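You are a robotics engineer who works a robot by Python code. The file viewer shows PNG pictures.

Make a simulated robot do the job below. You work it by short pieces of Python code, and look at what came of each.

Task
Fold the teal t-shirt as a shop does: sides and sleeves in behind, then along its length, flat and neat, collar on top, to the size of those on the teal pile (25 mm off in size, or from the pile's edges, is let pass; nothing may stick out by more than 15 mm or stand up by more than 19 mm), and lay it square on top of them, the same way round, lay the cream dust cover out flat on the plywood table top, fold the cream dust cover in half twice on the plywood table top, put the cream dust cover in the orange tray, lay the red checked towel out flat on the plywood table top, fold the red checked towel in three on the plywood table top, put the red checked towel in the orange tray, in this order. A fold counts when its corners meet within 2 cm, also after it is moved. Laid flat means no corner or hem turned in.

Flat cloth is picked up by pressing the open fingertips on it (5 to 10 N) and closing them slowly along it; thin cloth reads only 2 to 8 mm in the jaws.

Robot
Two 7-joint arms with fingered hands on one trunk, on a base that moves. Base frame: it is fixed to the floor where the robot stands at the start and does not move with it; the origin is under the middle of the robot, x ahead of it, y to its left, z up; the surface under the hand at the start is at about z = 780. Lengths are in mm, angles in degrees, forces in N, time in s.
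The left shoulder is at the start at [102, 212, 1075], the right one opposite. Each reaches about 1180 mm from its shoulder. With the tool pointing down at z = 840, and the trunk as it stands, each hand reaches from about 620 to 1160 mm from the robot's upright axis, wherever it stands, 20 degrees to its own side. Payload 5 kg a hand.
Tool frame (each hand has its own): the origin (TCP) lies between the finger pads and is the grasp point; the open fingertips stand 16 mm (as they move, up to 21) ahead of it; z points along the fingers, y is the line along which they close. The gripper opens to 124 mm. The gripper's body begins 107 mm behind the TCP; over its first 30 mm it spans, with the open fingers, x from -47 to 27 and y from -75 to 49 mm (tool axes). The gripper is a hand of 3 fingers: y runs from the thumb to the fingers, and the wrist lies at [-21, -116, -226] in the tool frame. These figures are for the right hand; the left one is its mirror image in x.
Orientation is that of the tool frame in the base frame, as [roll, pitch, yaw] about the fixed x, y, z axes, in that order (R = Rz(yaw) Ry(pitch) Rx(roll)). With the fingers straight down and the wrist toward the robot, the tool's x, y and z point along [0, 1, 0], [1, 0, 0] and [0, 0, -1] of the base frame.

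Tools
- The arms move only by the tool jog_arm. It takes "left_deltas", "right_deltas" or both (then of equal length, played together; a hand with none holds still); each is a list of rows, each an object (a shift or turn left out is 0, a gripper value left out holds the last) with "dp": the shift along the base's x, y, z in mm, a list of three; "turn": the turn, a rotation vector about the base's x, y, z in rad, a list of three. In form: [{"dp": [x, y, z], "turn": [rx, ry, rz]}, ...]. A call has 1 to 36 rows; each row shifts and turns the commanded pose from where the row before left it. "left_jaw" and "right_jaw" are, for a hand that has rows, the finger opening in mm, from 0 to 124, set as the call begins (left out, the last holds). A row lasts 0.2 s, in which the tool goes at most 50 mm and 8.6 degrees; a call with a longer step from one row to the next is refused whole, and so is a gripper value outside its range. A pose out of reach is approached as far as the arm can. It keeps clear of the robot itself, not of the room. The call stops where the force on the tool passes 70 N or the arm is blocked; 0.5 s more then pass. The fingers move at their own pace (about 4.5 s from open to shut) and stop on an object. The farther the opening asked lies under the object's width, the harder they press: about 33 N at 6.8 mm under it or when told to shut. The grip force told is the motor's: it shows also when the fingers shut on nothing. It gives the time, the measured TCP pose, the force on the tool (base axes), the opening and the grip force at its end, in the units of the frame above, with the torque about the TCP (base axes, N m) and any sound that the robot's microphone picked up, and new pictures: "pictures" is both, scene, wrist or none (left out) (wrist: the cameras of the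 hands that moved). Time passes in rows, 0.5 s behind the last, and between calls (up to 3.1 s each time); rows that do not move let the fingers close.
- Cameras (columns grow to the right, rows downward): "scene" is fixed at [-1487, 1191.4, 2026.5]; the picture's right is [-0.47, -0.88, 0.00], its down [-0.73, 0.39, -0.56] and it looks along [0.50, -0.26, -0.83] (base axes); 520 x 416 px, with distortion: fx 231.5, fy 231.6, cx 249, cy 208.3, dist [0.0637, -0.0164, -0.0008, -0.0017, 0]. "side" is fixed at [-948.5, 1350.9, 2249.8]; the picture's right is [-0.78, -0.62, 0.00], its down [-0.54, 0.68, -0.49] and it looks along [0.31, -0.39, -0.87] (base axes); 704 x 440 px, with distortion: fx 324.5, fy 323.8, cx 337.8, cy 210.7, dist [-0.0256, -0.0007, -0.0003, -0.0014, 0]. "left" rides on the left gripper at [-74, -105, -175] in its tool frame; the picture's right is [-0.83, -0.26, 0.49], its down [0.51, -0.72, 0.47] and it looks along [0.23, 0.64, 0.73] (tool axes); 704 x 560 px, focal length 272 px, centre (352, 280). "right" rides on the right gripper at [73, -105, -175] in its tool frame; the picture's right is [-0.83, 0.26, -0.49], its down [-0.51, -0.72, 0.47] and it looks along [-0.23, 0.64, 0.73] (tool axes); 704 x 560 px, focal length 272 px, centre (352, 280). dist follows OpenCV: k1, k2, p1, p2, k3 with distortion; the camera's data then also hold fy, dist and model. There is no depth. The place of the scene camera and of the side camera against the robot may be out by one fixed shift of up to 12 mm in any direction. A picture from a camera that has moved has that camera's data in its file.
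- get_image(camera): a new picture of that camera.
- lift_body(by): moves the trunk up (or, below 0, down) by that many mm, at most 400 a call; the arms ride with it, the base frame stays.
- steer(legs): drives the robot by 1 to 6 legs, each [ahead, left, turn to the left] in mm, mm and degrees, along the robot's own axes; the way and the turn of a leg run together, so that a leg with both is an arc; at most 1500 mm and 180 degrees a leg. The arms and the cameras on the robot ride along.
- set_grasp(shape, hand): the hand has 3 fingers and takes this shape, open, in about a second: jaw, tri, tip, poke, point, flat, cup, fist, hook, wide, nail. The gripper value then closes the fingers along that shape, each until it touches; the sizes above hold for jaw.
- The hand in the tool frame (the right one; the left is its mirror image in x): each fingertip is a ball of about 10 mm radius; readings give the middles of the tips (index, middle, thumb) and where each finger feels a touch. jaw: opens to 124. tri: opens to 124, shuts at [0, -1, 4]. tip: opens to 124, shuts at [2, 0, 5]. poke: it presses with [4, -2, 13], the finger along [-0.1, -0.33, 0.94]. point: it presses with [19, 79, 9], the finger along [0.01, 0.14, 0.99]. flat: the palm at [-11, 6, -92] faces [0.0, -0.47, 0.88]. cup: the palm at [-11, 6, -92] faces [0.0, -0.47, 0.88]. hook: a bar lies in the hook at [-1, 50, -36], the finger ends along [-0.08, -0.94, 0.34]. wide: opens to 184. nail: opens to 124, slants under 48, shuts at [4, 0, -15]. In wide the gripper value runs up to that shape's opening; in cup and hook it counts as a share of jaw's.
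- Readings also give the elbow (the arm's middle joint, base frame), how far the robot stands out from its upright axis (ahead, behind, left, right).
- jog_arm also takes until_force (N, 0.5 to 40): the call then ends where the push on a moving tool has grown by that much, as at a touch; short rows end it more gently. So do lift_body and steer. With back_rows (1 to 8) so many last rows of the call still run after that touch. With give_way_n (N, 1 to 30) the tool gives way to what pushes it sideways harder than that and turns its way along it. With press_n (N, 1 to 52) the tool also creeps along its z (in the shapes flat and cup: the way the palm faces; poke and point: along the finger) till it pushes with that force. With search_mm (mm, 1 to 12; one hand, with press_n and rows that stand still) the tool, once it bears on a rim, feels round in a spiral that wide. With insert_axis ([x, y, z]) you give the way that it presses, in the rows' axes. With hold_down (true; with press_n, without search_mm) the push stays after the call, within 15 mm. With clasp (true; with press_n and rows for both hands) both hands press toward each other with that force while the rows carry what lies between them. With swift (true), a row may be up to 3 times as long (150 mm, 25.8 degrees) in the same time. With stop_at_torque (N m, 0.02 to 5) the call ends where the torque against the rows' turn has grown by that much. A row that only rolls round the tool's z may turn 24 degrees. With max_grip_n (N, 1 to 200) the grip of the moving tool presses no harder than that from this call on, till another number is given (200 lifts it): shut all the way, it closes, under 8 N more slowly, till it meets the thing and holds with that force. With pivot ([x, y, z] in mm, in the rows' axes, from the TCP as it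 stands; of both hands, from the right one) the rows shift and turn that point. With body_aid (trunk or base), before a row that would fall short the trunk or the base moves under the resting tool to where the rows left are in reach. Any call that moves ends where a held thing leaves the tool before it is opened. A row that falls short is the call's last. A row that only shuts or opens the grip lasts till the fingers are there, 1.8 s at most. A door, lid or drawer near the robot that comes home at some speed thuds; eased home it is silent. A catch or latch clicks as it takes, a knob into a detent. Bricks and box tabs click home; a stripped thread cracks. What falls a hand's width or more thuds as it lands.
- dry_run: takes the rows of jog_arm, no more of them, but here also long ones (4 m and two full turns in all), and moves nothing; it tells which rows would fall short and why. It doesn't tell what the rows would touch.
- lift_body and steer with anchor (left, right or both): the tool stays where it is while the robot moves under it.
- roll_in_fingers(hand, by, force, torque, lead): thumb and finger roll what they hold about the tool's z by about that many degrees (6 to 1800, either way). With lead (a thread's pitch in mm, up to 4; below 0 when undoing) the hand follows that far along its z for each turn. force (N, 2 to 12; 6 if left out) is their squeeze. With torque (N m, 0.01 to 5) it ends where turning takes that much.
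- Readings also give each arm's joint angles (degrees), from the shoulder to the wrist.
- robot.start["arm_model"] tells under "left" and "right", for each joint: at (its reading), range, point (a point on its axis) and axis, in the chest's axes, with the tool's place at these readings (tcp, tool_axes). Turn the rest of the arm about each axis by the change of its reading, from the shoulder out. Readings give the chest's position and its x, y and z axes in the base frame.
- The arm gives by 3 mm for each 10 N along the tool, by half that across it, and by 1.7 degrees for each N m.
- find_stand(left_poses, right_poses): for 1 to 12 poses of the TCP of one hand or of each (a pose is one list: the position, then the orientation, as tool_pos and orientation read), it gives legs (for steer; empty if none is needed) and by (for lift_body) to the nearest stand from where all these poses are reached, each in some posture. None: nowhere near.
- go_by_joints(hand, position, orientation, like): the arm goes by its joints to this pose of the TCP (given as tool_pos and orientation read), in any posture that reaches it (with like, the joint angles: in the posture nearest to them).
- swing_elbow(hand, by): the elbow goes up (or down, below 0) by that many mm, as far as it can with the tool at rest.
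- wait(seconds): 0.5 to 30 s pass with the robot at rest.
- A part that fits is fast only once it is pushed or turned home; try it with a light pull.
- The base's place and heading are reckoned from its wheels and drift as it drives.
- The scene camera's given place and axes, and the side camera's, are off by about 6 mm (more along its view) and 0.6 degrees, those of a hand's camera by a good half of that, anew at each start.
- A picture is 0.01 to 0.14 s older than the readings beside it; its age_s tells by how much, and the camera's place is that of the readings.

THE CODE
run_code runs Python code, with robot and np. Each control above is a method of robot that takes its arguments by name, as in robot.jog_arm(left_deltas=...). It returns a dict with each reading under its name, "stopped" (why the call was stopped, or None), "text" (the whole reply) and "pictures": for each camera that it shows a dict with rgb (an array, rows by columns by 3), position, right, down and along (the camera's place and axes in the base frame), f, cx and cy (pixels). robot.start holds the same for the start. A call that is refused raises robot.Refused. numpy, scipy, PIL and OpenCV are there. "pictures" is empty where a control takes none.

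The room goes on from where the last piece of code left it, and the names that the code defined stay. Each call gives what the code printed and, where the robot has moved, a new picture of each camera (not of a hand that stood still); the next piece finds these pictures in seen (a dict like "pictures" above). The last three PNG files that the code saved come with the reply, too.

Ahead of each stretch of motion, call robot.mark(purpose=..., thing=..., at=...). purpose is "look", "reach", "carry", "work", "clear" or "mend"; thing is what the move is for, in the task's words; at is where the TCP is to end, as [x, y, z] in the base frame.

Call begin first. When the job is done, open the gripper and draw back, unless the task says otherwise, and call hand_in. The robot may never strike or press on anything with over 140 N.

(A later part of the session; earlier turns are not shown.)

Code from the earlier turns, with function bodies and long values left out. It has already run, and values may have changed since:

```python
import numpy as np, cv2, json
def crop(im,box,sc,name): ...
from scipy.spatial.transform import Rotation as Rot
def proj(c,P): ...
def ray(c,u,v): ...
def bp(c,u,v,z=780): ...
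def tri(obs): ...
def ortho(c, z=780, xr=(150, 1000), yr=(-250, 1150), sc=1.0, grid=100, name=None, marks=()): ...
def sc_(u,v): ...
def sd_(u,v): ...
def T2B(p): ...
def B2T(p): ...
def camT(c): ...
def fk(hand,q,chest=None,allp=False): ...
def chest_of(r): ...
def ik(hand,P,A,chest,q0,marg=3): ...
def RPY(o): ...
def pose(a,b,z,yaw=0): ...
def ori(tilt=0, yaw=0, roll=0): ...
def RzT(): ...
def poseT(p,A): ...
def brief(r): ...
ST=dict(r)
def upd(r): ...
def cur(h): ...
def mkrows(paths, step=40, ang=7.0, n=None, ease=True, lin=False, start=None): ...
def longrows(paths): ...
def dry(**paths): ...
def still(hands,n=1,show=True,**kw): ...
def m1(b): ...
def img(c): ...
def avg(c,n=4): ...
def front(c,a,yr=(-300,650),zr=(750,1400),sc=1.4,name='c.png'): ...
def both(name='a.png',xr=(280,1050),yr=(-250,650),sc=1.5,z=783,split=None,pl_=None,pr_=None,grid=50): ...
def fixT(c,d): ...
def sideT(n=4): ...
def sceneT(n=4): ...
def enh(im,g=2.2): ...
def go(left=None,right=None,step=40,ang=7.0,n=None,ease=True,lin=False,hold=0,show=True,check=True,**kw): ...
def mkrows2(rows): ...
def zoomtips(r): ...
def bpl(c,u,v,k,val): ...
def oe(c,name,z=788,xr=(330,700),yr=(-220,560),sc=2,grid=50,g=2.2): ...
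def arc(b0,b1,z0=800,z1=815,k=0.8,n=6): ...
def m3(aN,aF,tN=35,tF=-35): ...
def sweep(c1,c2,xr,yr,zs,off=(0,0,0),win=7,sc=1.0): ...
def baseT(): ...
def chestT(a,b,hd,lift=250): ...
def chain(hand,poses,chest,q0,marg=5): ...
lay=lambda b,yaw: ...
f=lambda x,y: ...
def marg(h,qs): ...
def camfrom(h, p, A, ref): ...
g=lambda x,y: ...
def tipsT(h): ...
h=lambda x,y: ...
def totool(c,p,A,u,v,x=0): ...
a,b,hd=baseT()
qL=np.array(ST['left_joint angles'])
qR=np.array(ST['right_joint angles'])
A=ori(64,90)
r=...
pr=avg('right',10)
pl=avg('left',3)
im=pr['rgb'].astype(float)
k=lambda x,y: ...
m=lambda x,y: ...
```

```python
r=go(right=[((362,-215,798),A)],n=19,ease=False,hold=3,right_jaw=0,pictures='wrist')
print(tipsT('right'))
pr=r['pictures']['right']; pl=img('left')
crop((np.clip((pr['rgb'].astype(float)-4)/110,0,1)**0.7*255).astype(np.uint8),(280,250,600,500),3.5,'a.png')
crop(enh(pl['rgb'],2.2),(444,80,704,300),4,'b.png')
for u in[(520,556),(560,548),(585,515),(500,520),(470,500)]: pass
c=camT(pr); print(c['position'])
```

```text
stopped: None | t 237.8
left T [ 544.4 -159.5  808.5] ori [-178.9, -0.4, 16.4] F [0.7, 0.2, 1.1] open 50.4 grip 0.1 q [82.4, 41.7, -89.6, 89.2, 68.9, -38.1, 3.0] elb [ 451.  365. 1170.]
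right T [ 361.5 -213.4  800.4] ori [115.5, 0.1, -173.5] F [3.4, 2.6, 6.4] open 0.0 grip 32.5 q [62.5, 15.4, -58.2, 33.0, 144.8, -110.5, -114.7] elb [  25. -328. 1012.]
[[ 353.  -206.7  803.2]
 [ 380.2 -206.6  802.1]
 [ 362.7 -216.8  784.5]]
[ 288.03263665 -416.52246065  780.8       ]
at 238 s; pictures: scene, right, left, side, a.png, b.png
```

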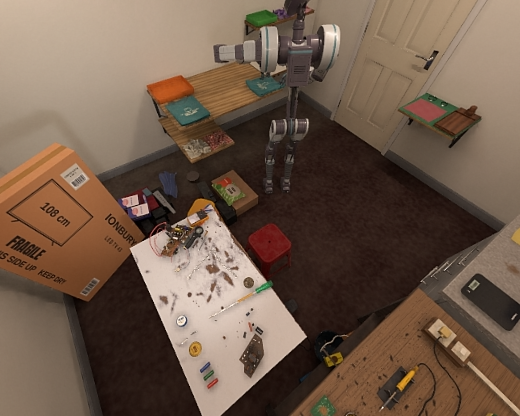

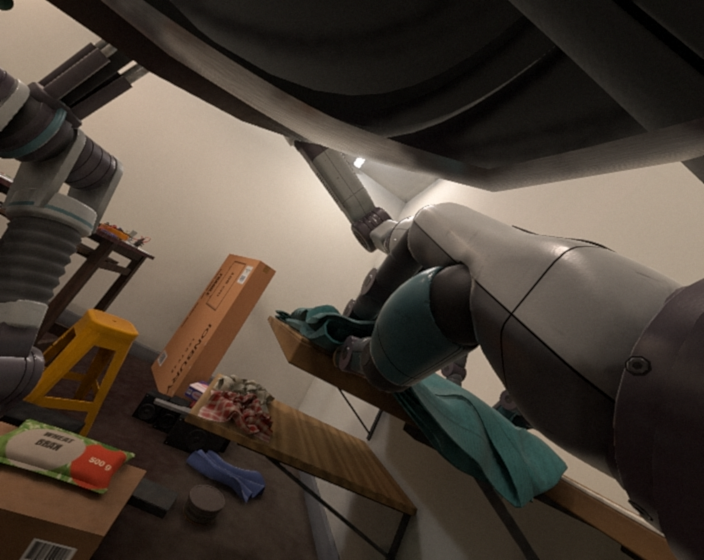

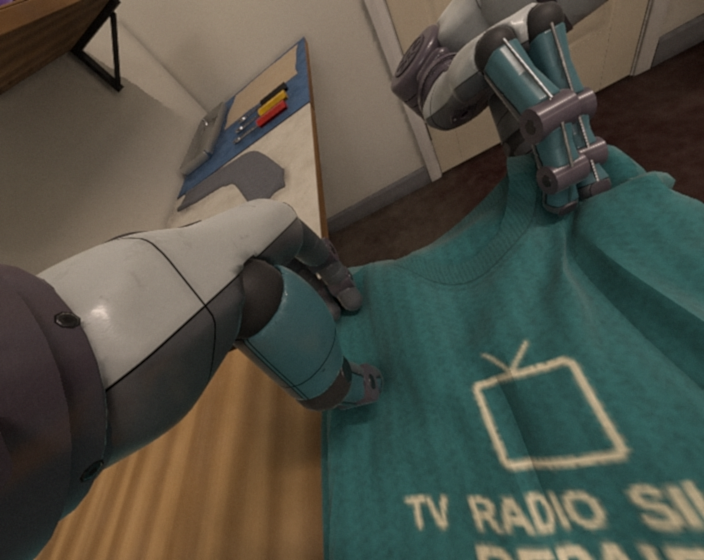

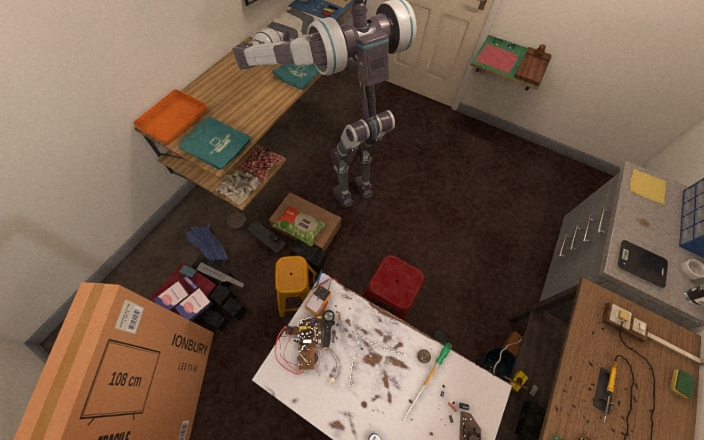

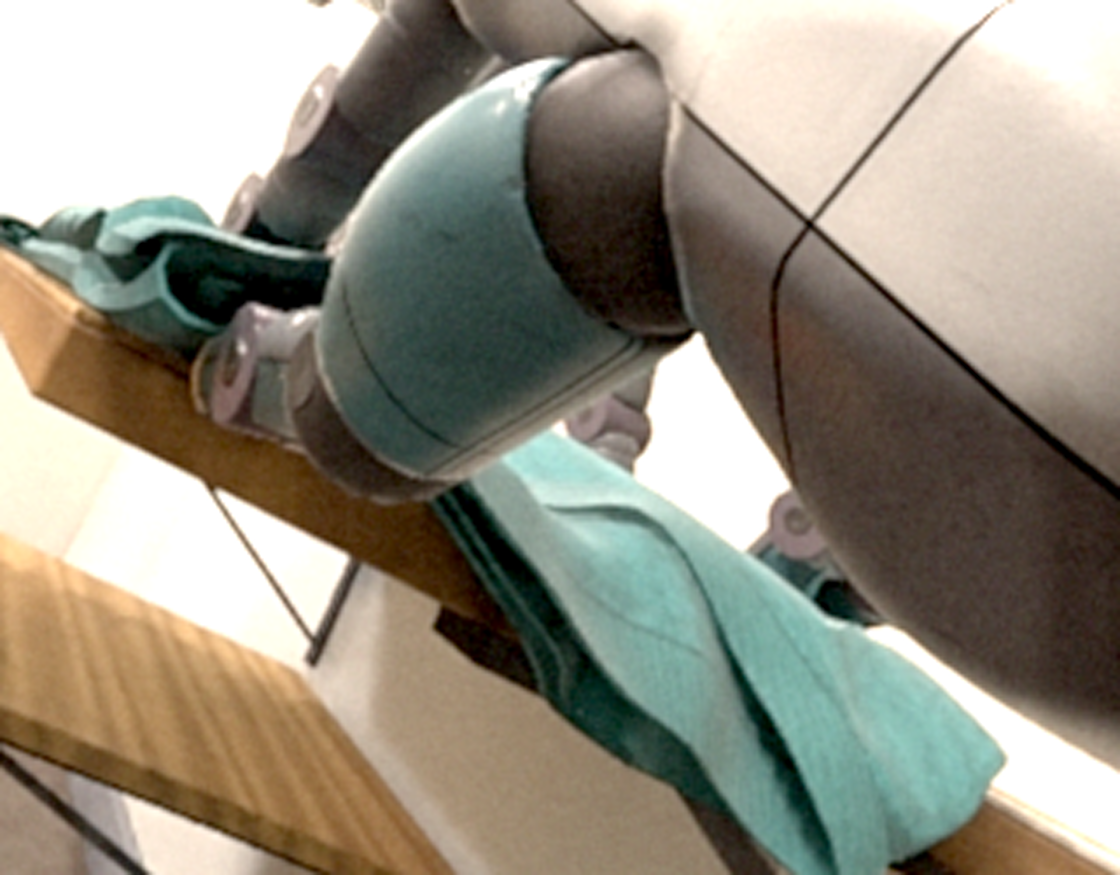

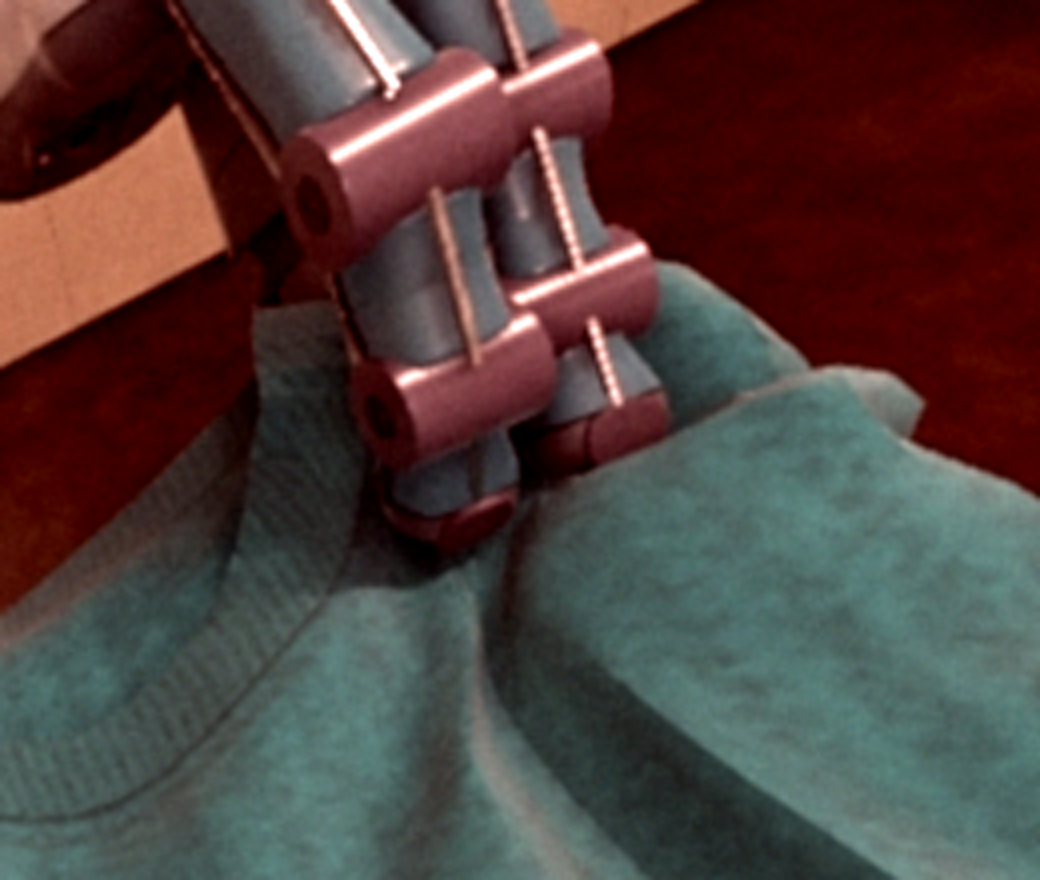

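```python
robot.mark(purpose='reach',thing='teal t-shirt',at=[float(x) for x in T2B([538,-214,799])])
AL=ori(-55,-96)
pR,AR=cur('right'); pR2=pR+[0,0,5]
L=[((544,-166,845),ori(-5,-83)),((541,-215,866),ori(-24,-90)),((538,-252,835),ori(-45,-95)),((538,-245,786),AL),((538,-215,778),AL)]
r=go(left=L,right=[(pR2,AR)]*len(L),left_jaw=120,step=25,ang=6,pictures='wrist')
print(tipsT('left'))
pr=r['pictures']['right']; pl=r['pictures']['left']
gam=lambda im,s=110,g=0.7:(np.clip((im.astype(float)-4)/s,0,1)**g*255).astype(np.uint8)
crop(gam(pr['rgb']),(380,330,704,560),3.5,'a.png')
crop(gam(pl['rgb']),(240,200,560,480),3.5,'b.png')
```

```text
stopped: None | t 242.5
left T [ 538.6 -216.5  777.6] ori [-125.2, 0.1, 0.6] F [0.0, 0.0, 0.8] open 117.6 grip 0.1 q [86.8, 0.6, -96.2, 35.7, 75.0, -85.9, -25.1] elb [ 367.   38. 1159.]
right T [ 361.1 -214.5  804.2] ori [115.7, 0.1, -173.6] F [4.0, 1.7, 3.1] open 0.0 grip 33.0 q [62.3, 16.0, -58.0, 34.5, 144.8, -109.8, -114.0] elb [  21. -331. 1012.]
[[ 527.3 -249.8  719.8]
 [ 551.3 -253.   718.1]
 [ 542.9 -173.   833.2]]
at 243 s; pictures: scene, right, left, side, a.png, b.png
```

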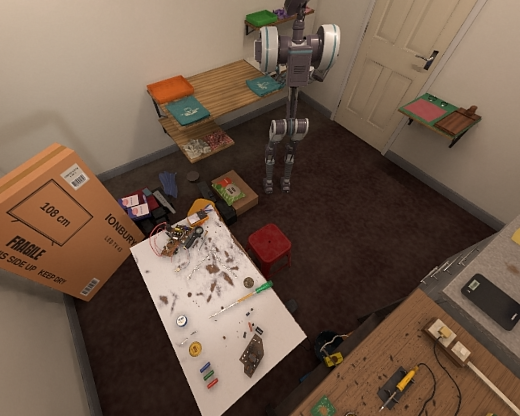

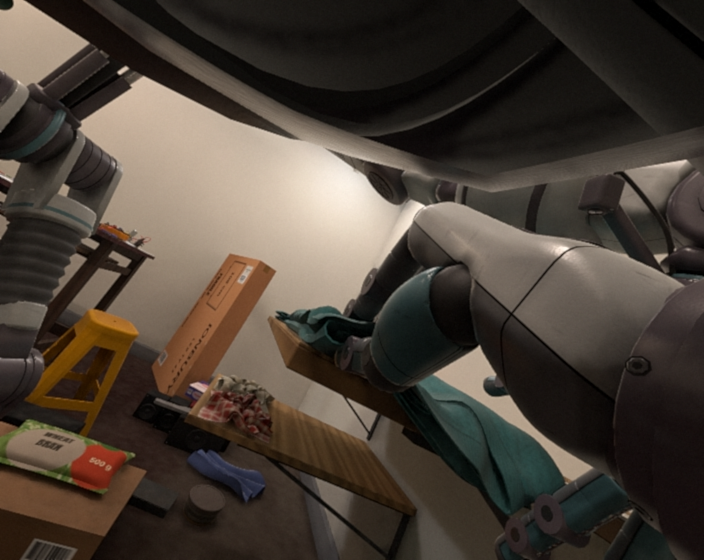

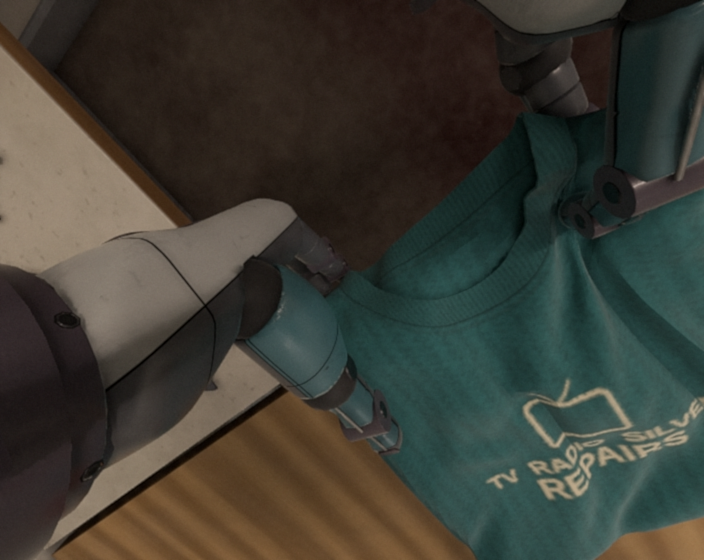

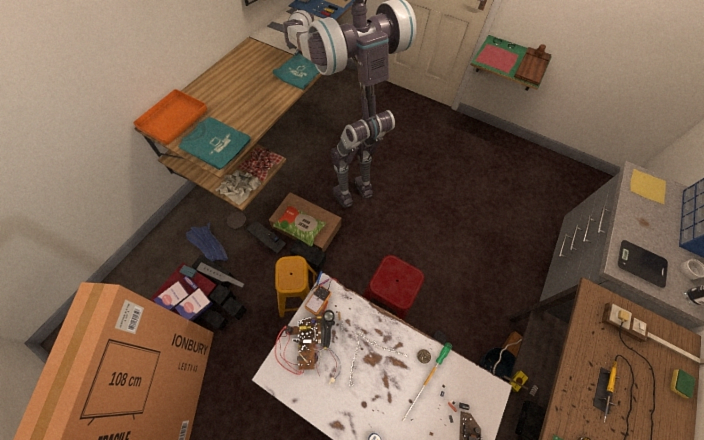

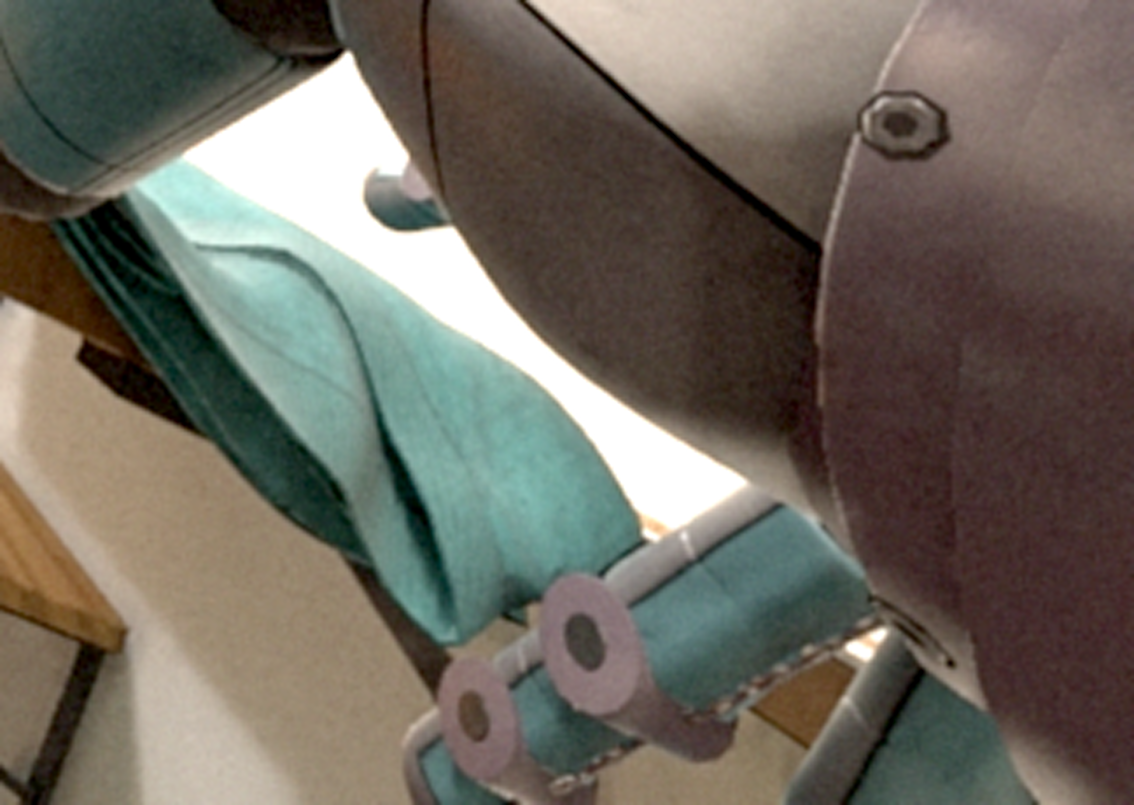

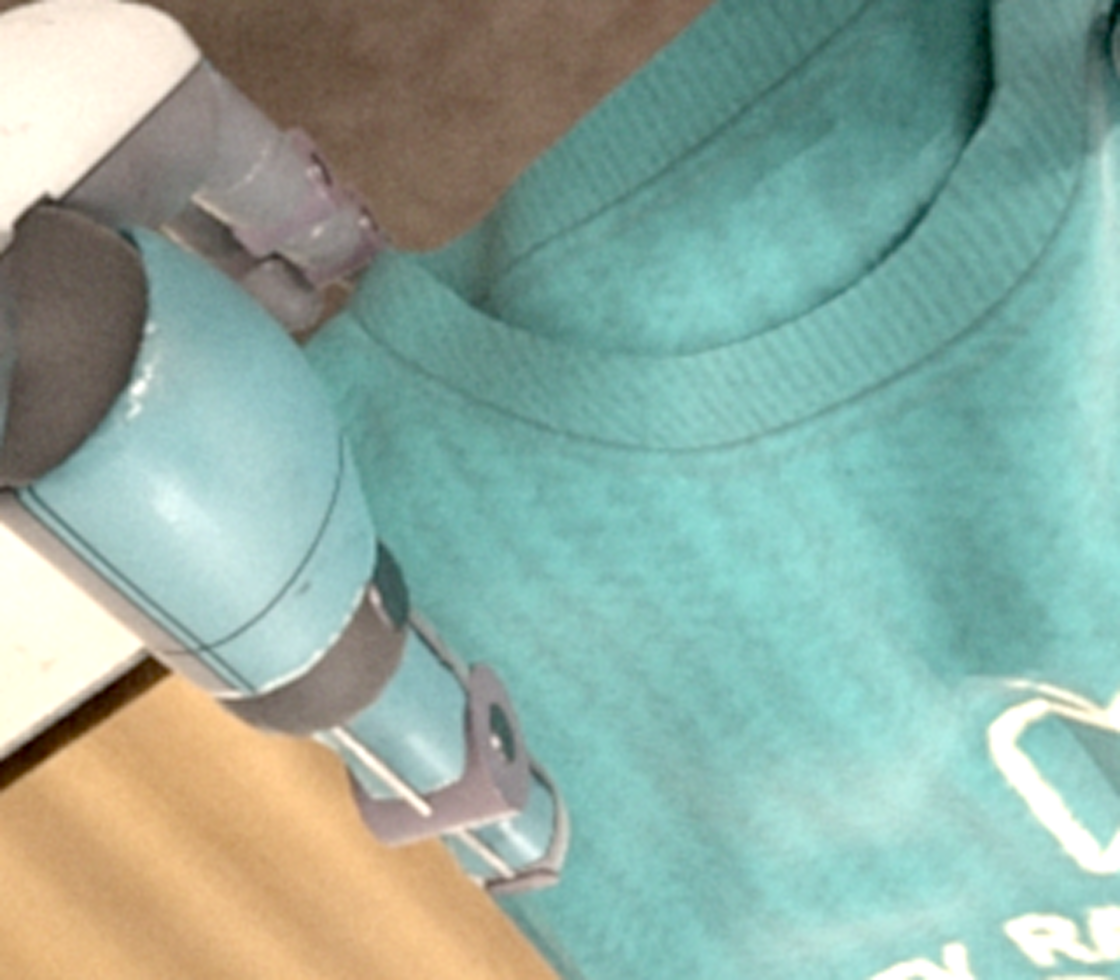

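```python
r=go(left=[((538,-205,773),AL),((538,-171,773),AL),((538,-171,794),AL),((538,-187,811),AL),((538,-188,823),AL)],step=11,pictures='wrist')
print(tipsT('left'))
pr=avg('right',4); pl=r['pictures']['left']
crop(gam(pr['rgb']),(380,330,704,560),3.5,'a.png')
crop(gam(pl['rgb']),(240,200,560,480),3.5,'b.png')
```

```text
stopped: None | t 245.7
left T [ 538.3 -188.1  823.1] ori [-124.8, -0.2, 0.0] F [-0.1, 0.0, 0.7] open 117.6 grip 0.1 q [89.8, 8.6, -95.7, 50.9, 75.1, -89.9, -19.2] elb [ 410.   91. 1182.]
right T [ 361.4 -214.   803.9] ori [115.7, 0.1, -173.6] F [4.2, 1.5, 3.1] open 0.0 grip 33.5 q [62.3, 16.1, -58.0, 34.6, 144.8, -109.7, -114.0] elb [  21. -331. 1012.]
[[ 527.  -220.9  765. ]
 [ 551.  -224.4  763.5]
 [ 542.8 -145.   879. ]]
at 246 s; pictures: scene, left, side, a.png, b.png
```

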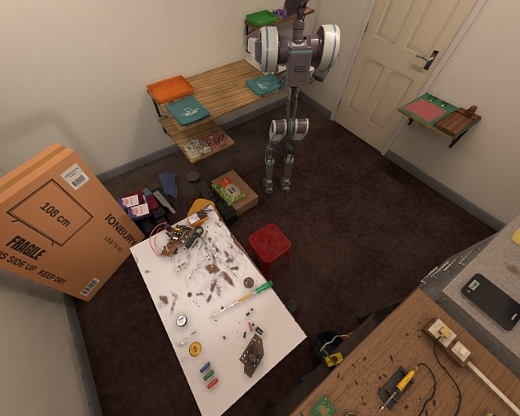

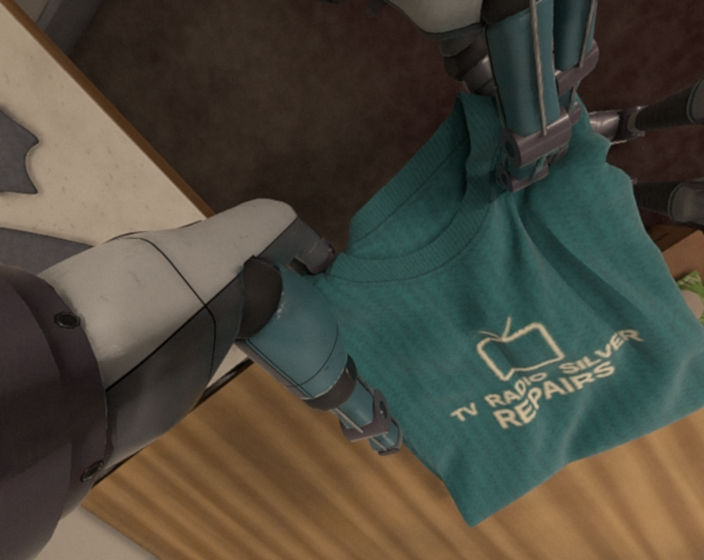

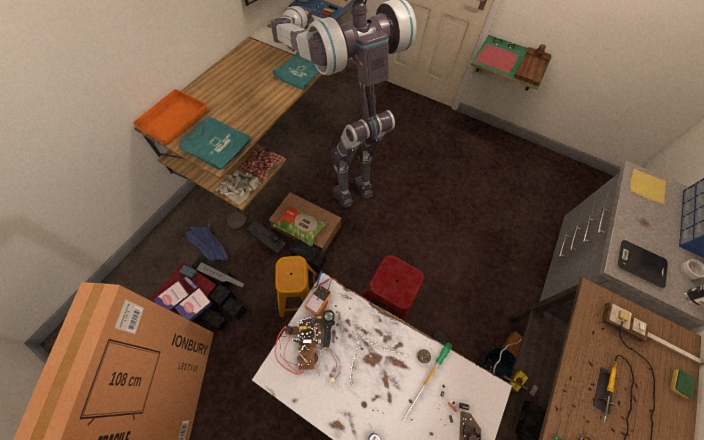

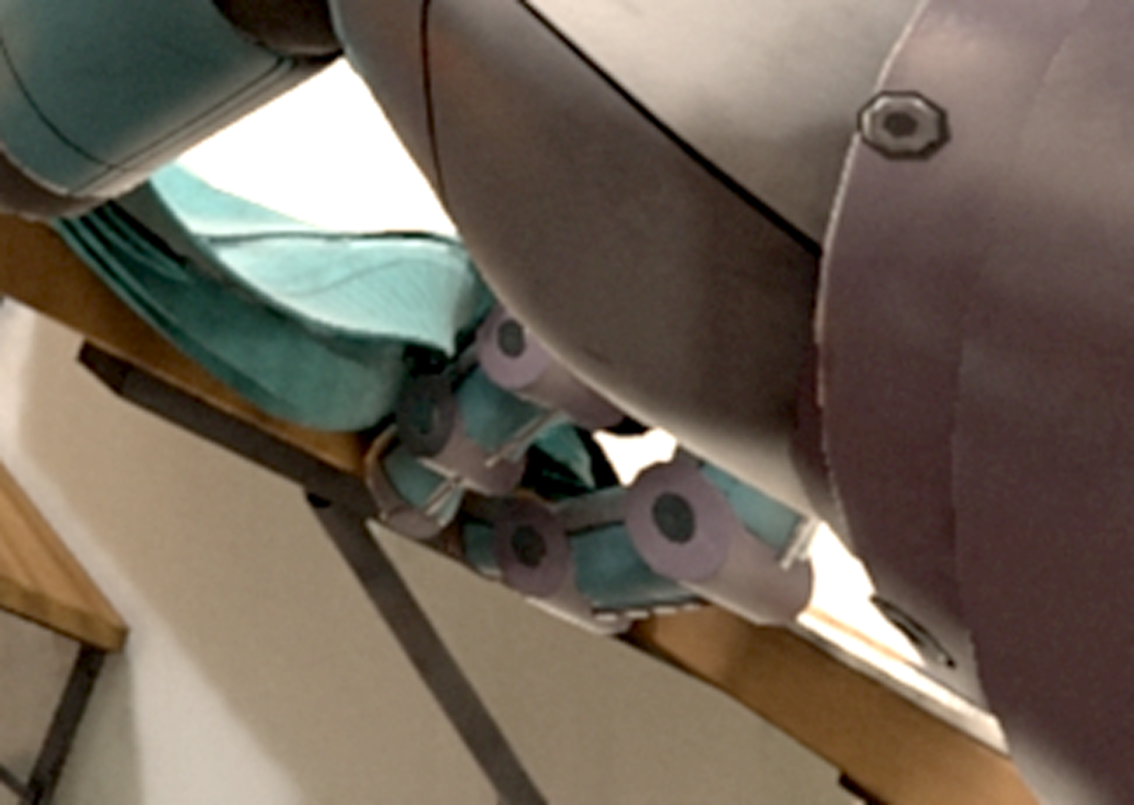

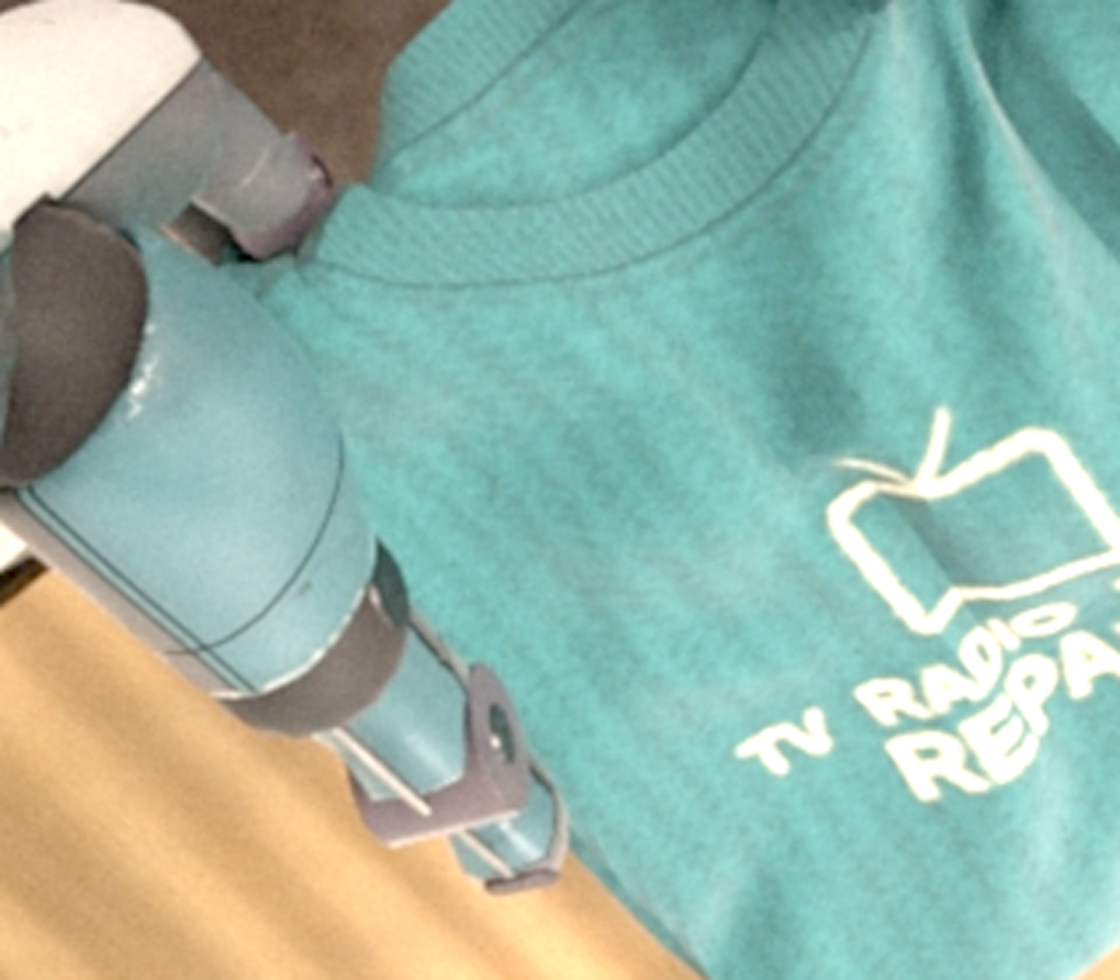

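```python
r=go(left=[((538,-216,801),AL)],n=21,ease=False,hold=3,left_jaw=0,pictures='wrist')
print(tipsT('left'))
pr=avg('right',4); pl=r['pictures']['left']
crop(gam(pr['rgb']),(380,330,704,560),3.5,'a.png')
oe(camT(pl),'b.png',z=798,xr=(280,660),yr=(-300,150),sc=2.2,grid=50,g=2.0)
```

```text
stopped: None | t 250.9
left T [ 536.7 -214.1  800.1] ori [-125.2, 0.1, 0.2] F [-0.7, 0.4, 0.8] open 16.5 grip 0.0 q [88.1, 3.0, -95.2, 41.0, 74.5, -88.0, -23.1] elb [ 382.   52. 1168.]
right T [ 361.4 -214.   804. ] ori [115.7, 0.1, -173.6] F [4.1, 1.4, 3.1] open 0.0 grip 32.9 q [62.3, 16.1, -58.0, 34.6, 144.8, -109.7, -114.0] elb [  21. -331. 1012.]
[[ 527.  -219.8  783.3]
 [ 549.9 -232.3  767.7]
 [ 538.6 -203.8  808.1]]
at 252 s; pictures: scene, left, side, a.png, b.png
```

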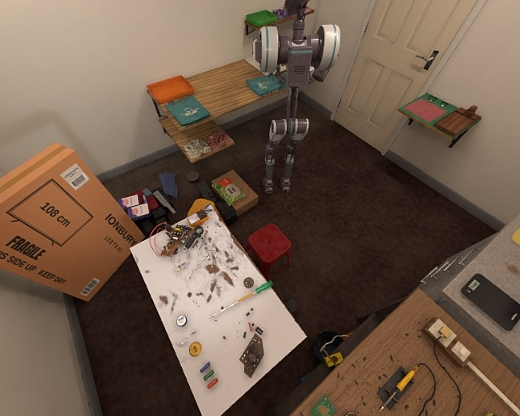

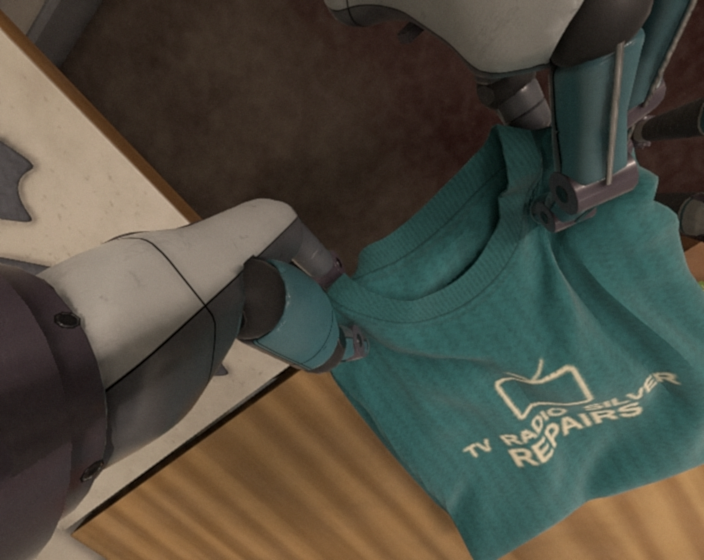

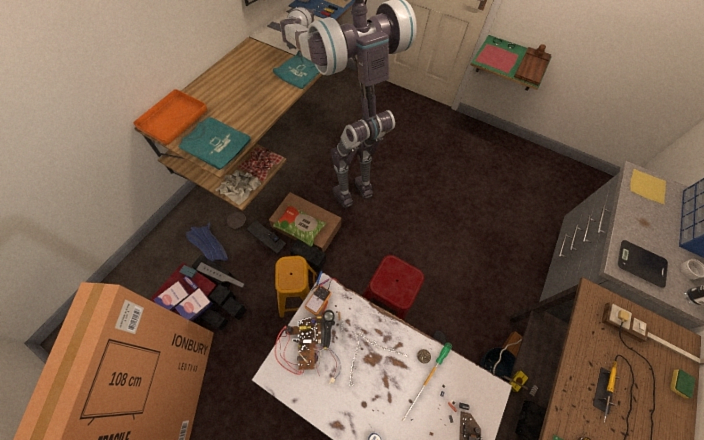

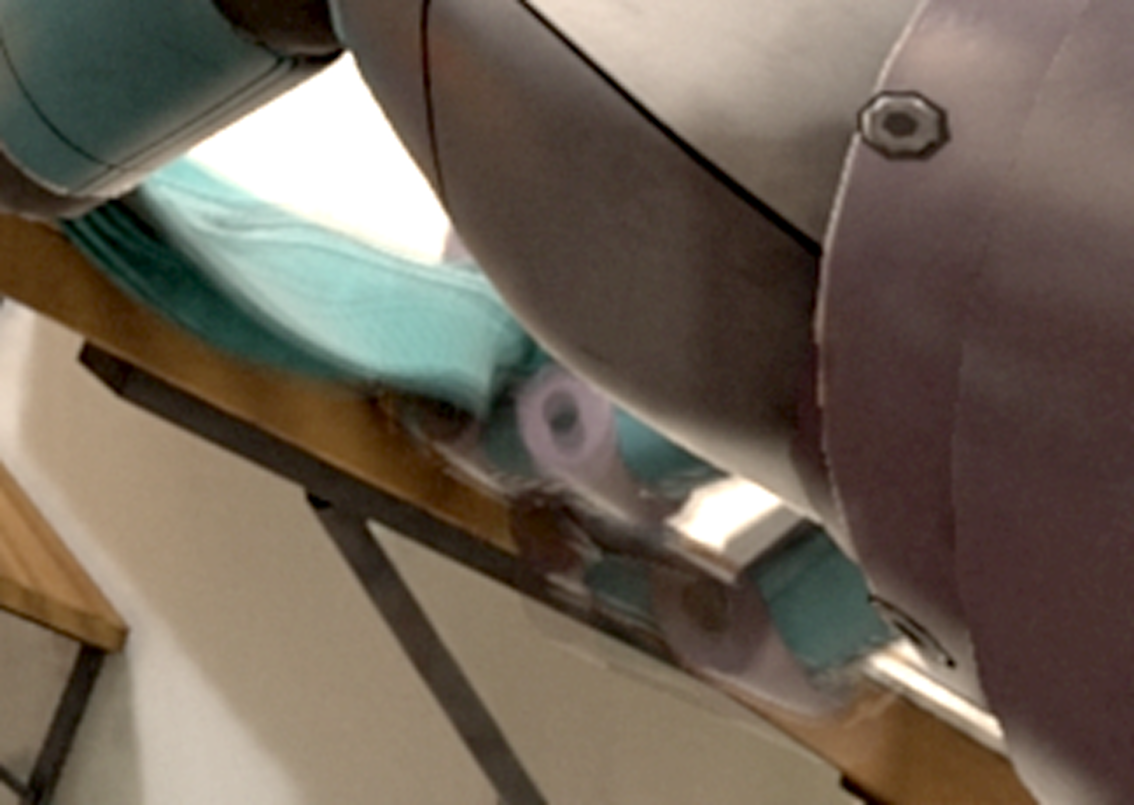

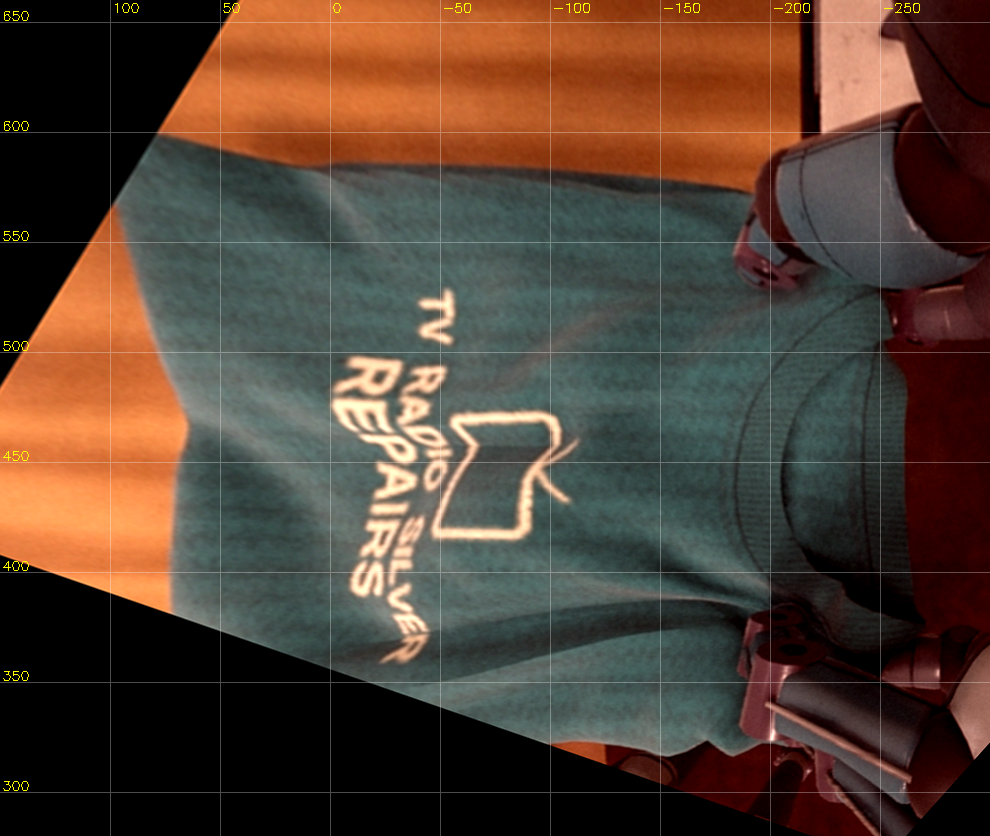

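```python
r=robot.get_image(camera='right'); print(r['text'][:1500]); pr=r['pictures']['right']
if 'left_opening' in r: upd(r); print(tipsT('left'))
crop(gam(pr['rgb']),(380,330,704,560),3.5,'a.png')
pl=img('left'); crop(gam(pl['rgb']),(240,200,560,480),3.5,'b.png')
```

```text
taken
at 252 s; pictures: a.png, b.png
```

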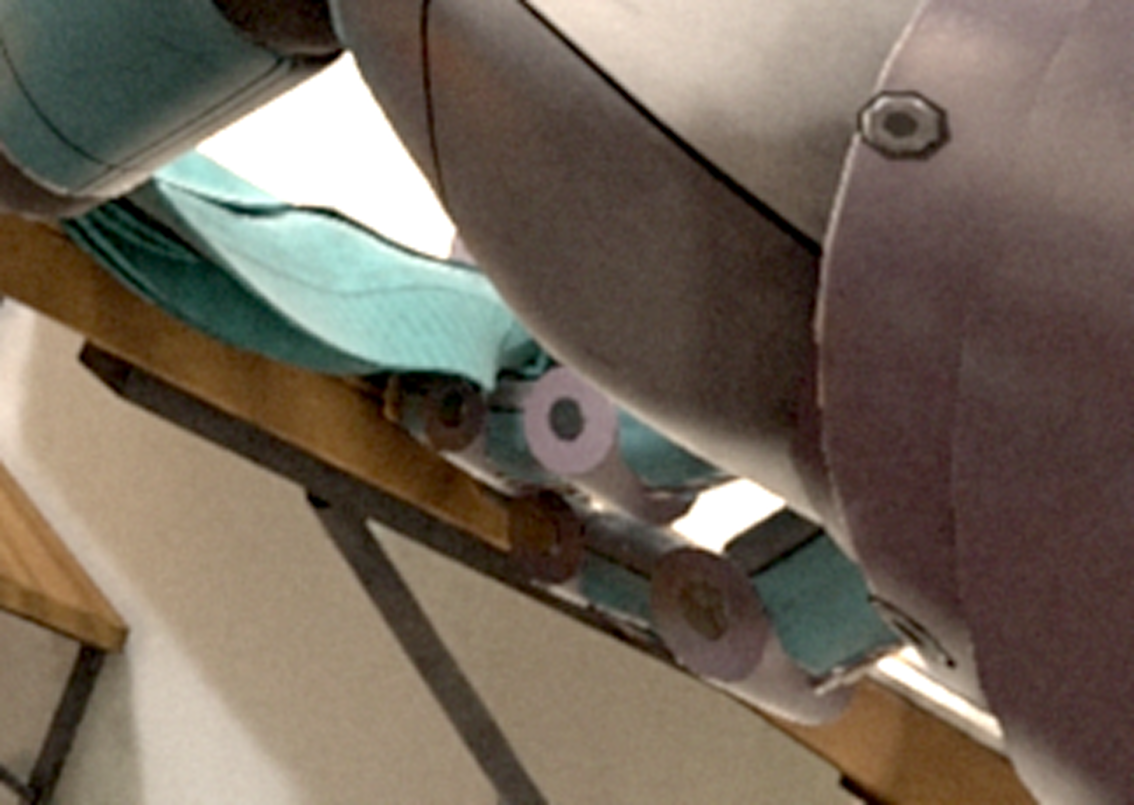

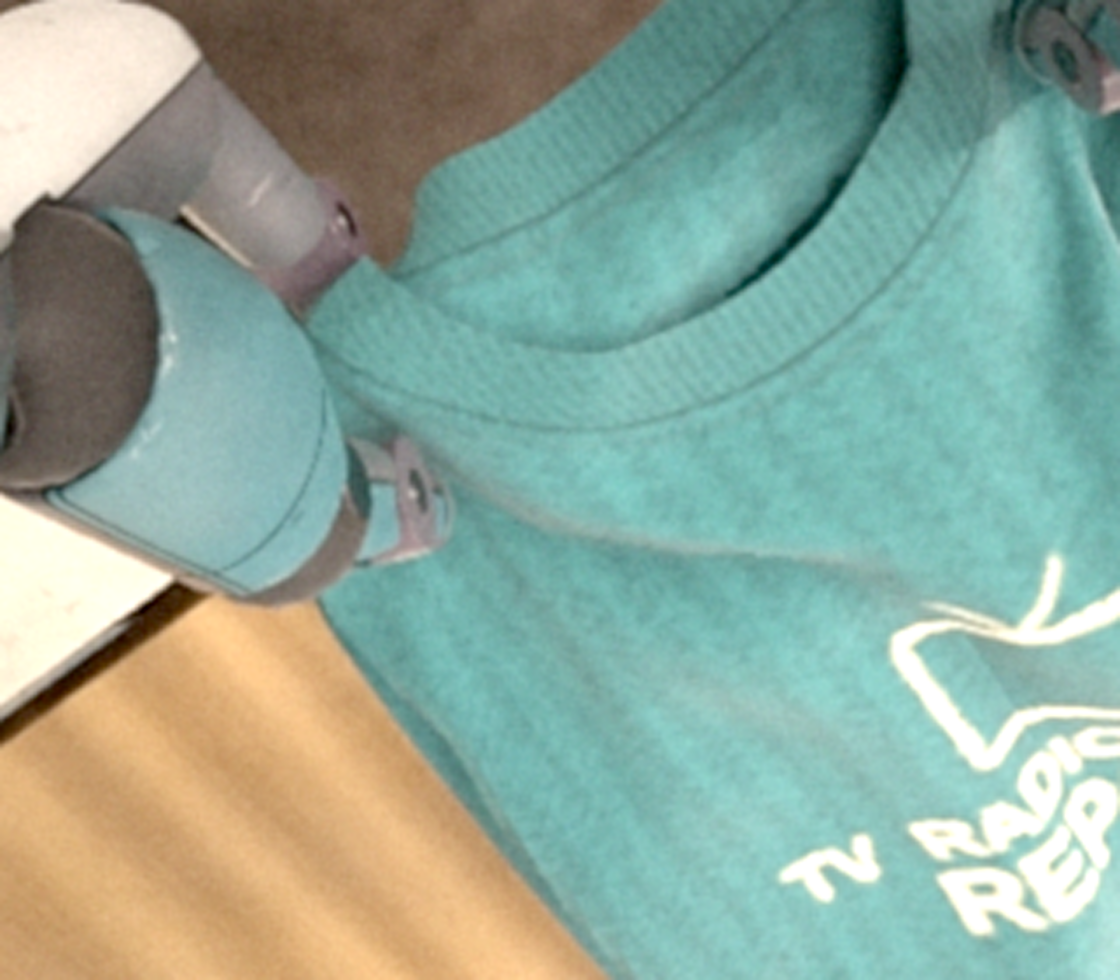

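```python
r=upd(robot.wait(seconds=0.5)); brief(r); print(tipsT('left')); print(r['text'])
```

```text
stopped: None | t 253.0
left T [ 536.4 -214.6  801. ] ori [-124.7, 0.3, 0.2] F [-0.4, 0.2, 5.0] open 6.9 grip 23.5 q [88.1, 2.4, -95.2, 40.0, 74.6, -88.5, -23.5] elb [ 380.   49. 1168.]
right T [ 361.1 -213.8  804.1] ori [115.7, 0.1, -173.5] F [4.1, 1.4, 3.2] open 0.0 grip 33.0 q [62.3, 16.1, -58.0, 34.6, 144.8, -109.7, -114.0] elb [  21. -331. 1012.]
[[ 525.7 -218.3  783.3]
 [ 550.4 -227.4  780.5]
 [ 538.6 -208.4  804.2]]
clock: 253.0
left_tool_pos: [556.7, -154.4, 801.0]
left_orientation: [-124.7, 0.3, 0.2]
left_ft_force: [-0.4, 0.2, 5.0]
left_mean force: [-1.07, 0.06, 4.56]
left_wrist_torque: [0.03, -0.03, 0.04]
left_opening: 6.9
left_grasp_force: 23.5
left_shape: jaw
left_fingertips: [[-10.1, 17.4, 6.1], [15.4, 23.2, 2.3], [1.5, -6.3, 3.4]]
left_joint angles: [88.1, 2.4, -95.2, 40.0, 74.6, -88.5, -23.5]
left_elbow: [372.0, 89.9, 1167.9]
right_tool_pos: [382.4, -172.9, 804.1]
right_orientation: [115.7, 0.1, -173.5]
right_ft_force: [4.1, 1.4, 3.2]
right_mean force: [4.17, 1.38, 3.17]
right_wrist_torque: [-0.2, -0.1, 0.75]
right_opening: 0.0
right_grasp_force: 33.0
right_shape: jaw
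right_fingertips: [[8.4, 5.4, 4.8], [-17.8, 4.4, 4.6], [0.2, -15.0, 4.1]]
right_joint angles: [62.3, 16.1, -58.0, 34.6, 144.8, -109.7, -114.0]
right_elbow: [56.8, -327.0, 1012.2]
trunk travel left (down, up): [-514.0, 49.0]
robot x, y, heading: [-154.9, 122.6, -25.5]
stands out: [900.0, 260.0, 290.0, 410.0]
chest position: [-138.1, 113.5, 1335.1]
chest axes: [[0.8638, -0.4077, -0.2961], [0.4268, 0.9043, 0.0001], [0.2678, -0.1264, 0.9551]]
at 253 s; pictures: scene, side
```

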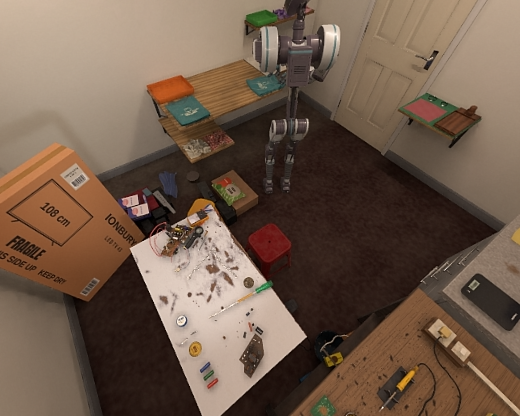

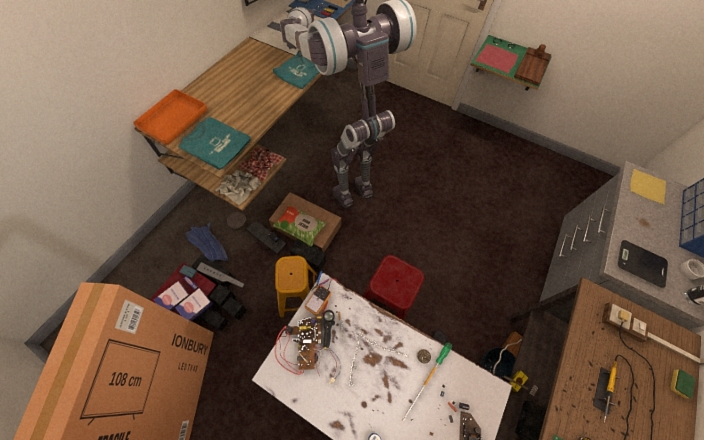

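```python
qL=np.array(ST['left_joint angles']);qR=np.array(ST['right_joint angles'])
def pair(mid,dirn,z,tl,tr,half=91):
    d=np.array([np.cos(np.radians(dirn)),np.sin(np.radians(dirn)),0]); m=np.array([mid[0],mid[1],z],float)
    return (m+half*d,ori(tl,dirn-95)),(m-half*d,ori(tr,dirn+90))
a,b,hd=baseT()
for st in [(0,180,45),(0,180,55),(30,200,50),(60,180,55),(40,150,45),(-40,190,40)]:
    Rz=lambda t:Rot.from_euler('z',t,degrees=True).as_matrix()[:2,:2]
    rel=Rz(-st[2])@(np.array([335,736])-st[:2]); mid=np.array([a,b])+Rz(hd)@rel; dn=90-st[2]+hd
    W=[pair((449,-200),0,860,-48,55),pair((455,-150),3,980,-35,40),pair(mid,dn,1160,-25,25)]
    ch=chestT(a,b,hd)
    e1,q1=chain('left',[w[0] for w in W],ch,qL); e2,q2=chain('right',[w[1] for w in W],ch,qR)
    W2=[pair((335,736),90,1160,-25,25),pair((400,736),90,1080,-27,27),pair((520,736),90,960,-30,30),pair((628,736),90,845,-32,32),pair((690,736),90,900,-30,30)]
    ch=chestT(*st)
    e3,q3=chain('left',[w[0] for w in W2],ch,q1[-1]); e4,q4=chain('right',[w[1] for w in W2],ch,q2[-1])
    print(st,np.round(mid),round(dn),[round(e) for e in(e1,e2,e3,e4)]); print('  L',q1[-1],q3[3],q3[4]); print('  R',q2[-1],q4[3],q4[4])
```

```text
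(0, 180, 45) [477. -60.] 13 [0, 0, 40, 55]
  L [103.  47. -74.  96.  89. -91.  -2.] [ 92.  -8. -82.   9.  80. -71. -33.] [ 96. -10. -79.   9.  78. -70. -32.]
  R [ 88.  24. -63.  90. 130. -87. -68.] [  89.    9. -111.   14.  159. -110. -131.] [  94.   12. -112.   16.  159. -110. -130.]
(0, 180, 55) [ 433. -165.] 3 [0, 0, 68, 31]
  L [104.  34. -75.  89.  88. -91.  -5.] [ 92. -18. -80.   9.  76. -68. -34.] [ 96. -18. -90.  12.  87. -66. -31.]
  R [ 84.  37. -59.  97. 131. -84. -66.] [  87.   21. -107.   19.  159. -110. -131.] [  93.   25. -109.   21.  159. -110. -130.]
(30, 200, 50) [434. -87.] 8 [0, 0, 27, 18]
  L [103.  44. -74.  99.  89. -91.  -0.] [ 91. -13. -82.   9.  79. -72. -33.] [ 95. -15. -79.   9.  78. -71. -32.]
  R [ 85.  31. -61.  99. 130. -82. -64.] [  88.   16. -108.   20.  159. -110. -130.] [  93.   20. -110.   23.  159. -110. -129.]
(60, 180, 55) [ 430. -105.] 3 [0, 0, 29, 0]
  L [103.  41. -74.  96.  90. -91.  -5.] [ 91. -15. -83.   9.  79. -72. -36.] [ 95. -18. -75.   9.  74. -72. -34.]
  R [ 84.  34. -60. 102. 129. -79. -61.] [  76.   26.  -64.   37.  125. -108. -116.] [  90.   25.  -97.   27.  150. -110. -124.]
(40, 150, 45) [497. -15.] 13 [0, 0, 26, 46]
  L [103.  52. -74.  97.  90. -91.  -6.] [ 92.  -5. -82.   9.  81. -72. -36.] [ 96.  -7. -79.   9.  79. -71. -35.]
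  R [ 88.  20. -64.  88. 129. -85. -67.] [  88.    5. -110.   11.  159. -110. -130.] [  93.    8. -110.   14.  159. -110. -128.]
(-40, 190, 40) [495. -47.] 18 [0, 0, 48, 86]
  L [103.  49. -74.  96.  88. -91.   1.] [ 92.  -5. -83.   9.  82. -70. -31.] [ 96.  -7. -80.   9.  80. -69. -30.]
  R [ 89.  20. -64.  83. 131. -92. -72.] [  90.    5. -113.   11.  159. -110. -133.] [  94.    8. -114.   13.  159. -110. -132.]
at 253 s; pictures: none, as the robot has not moved
```

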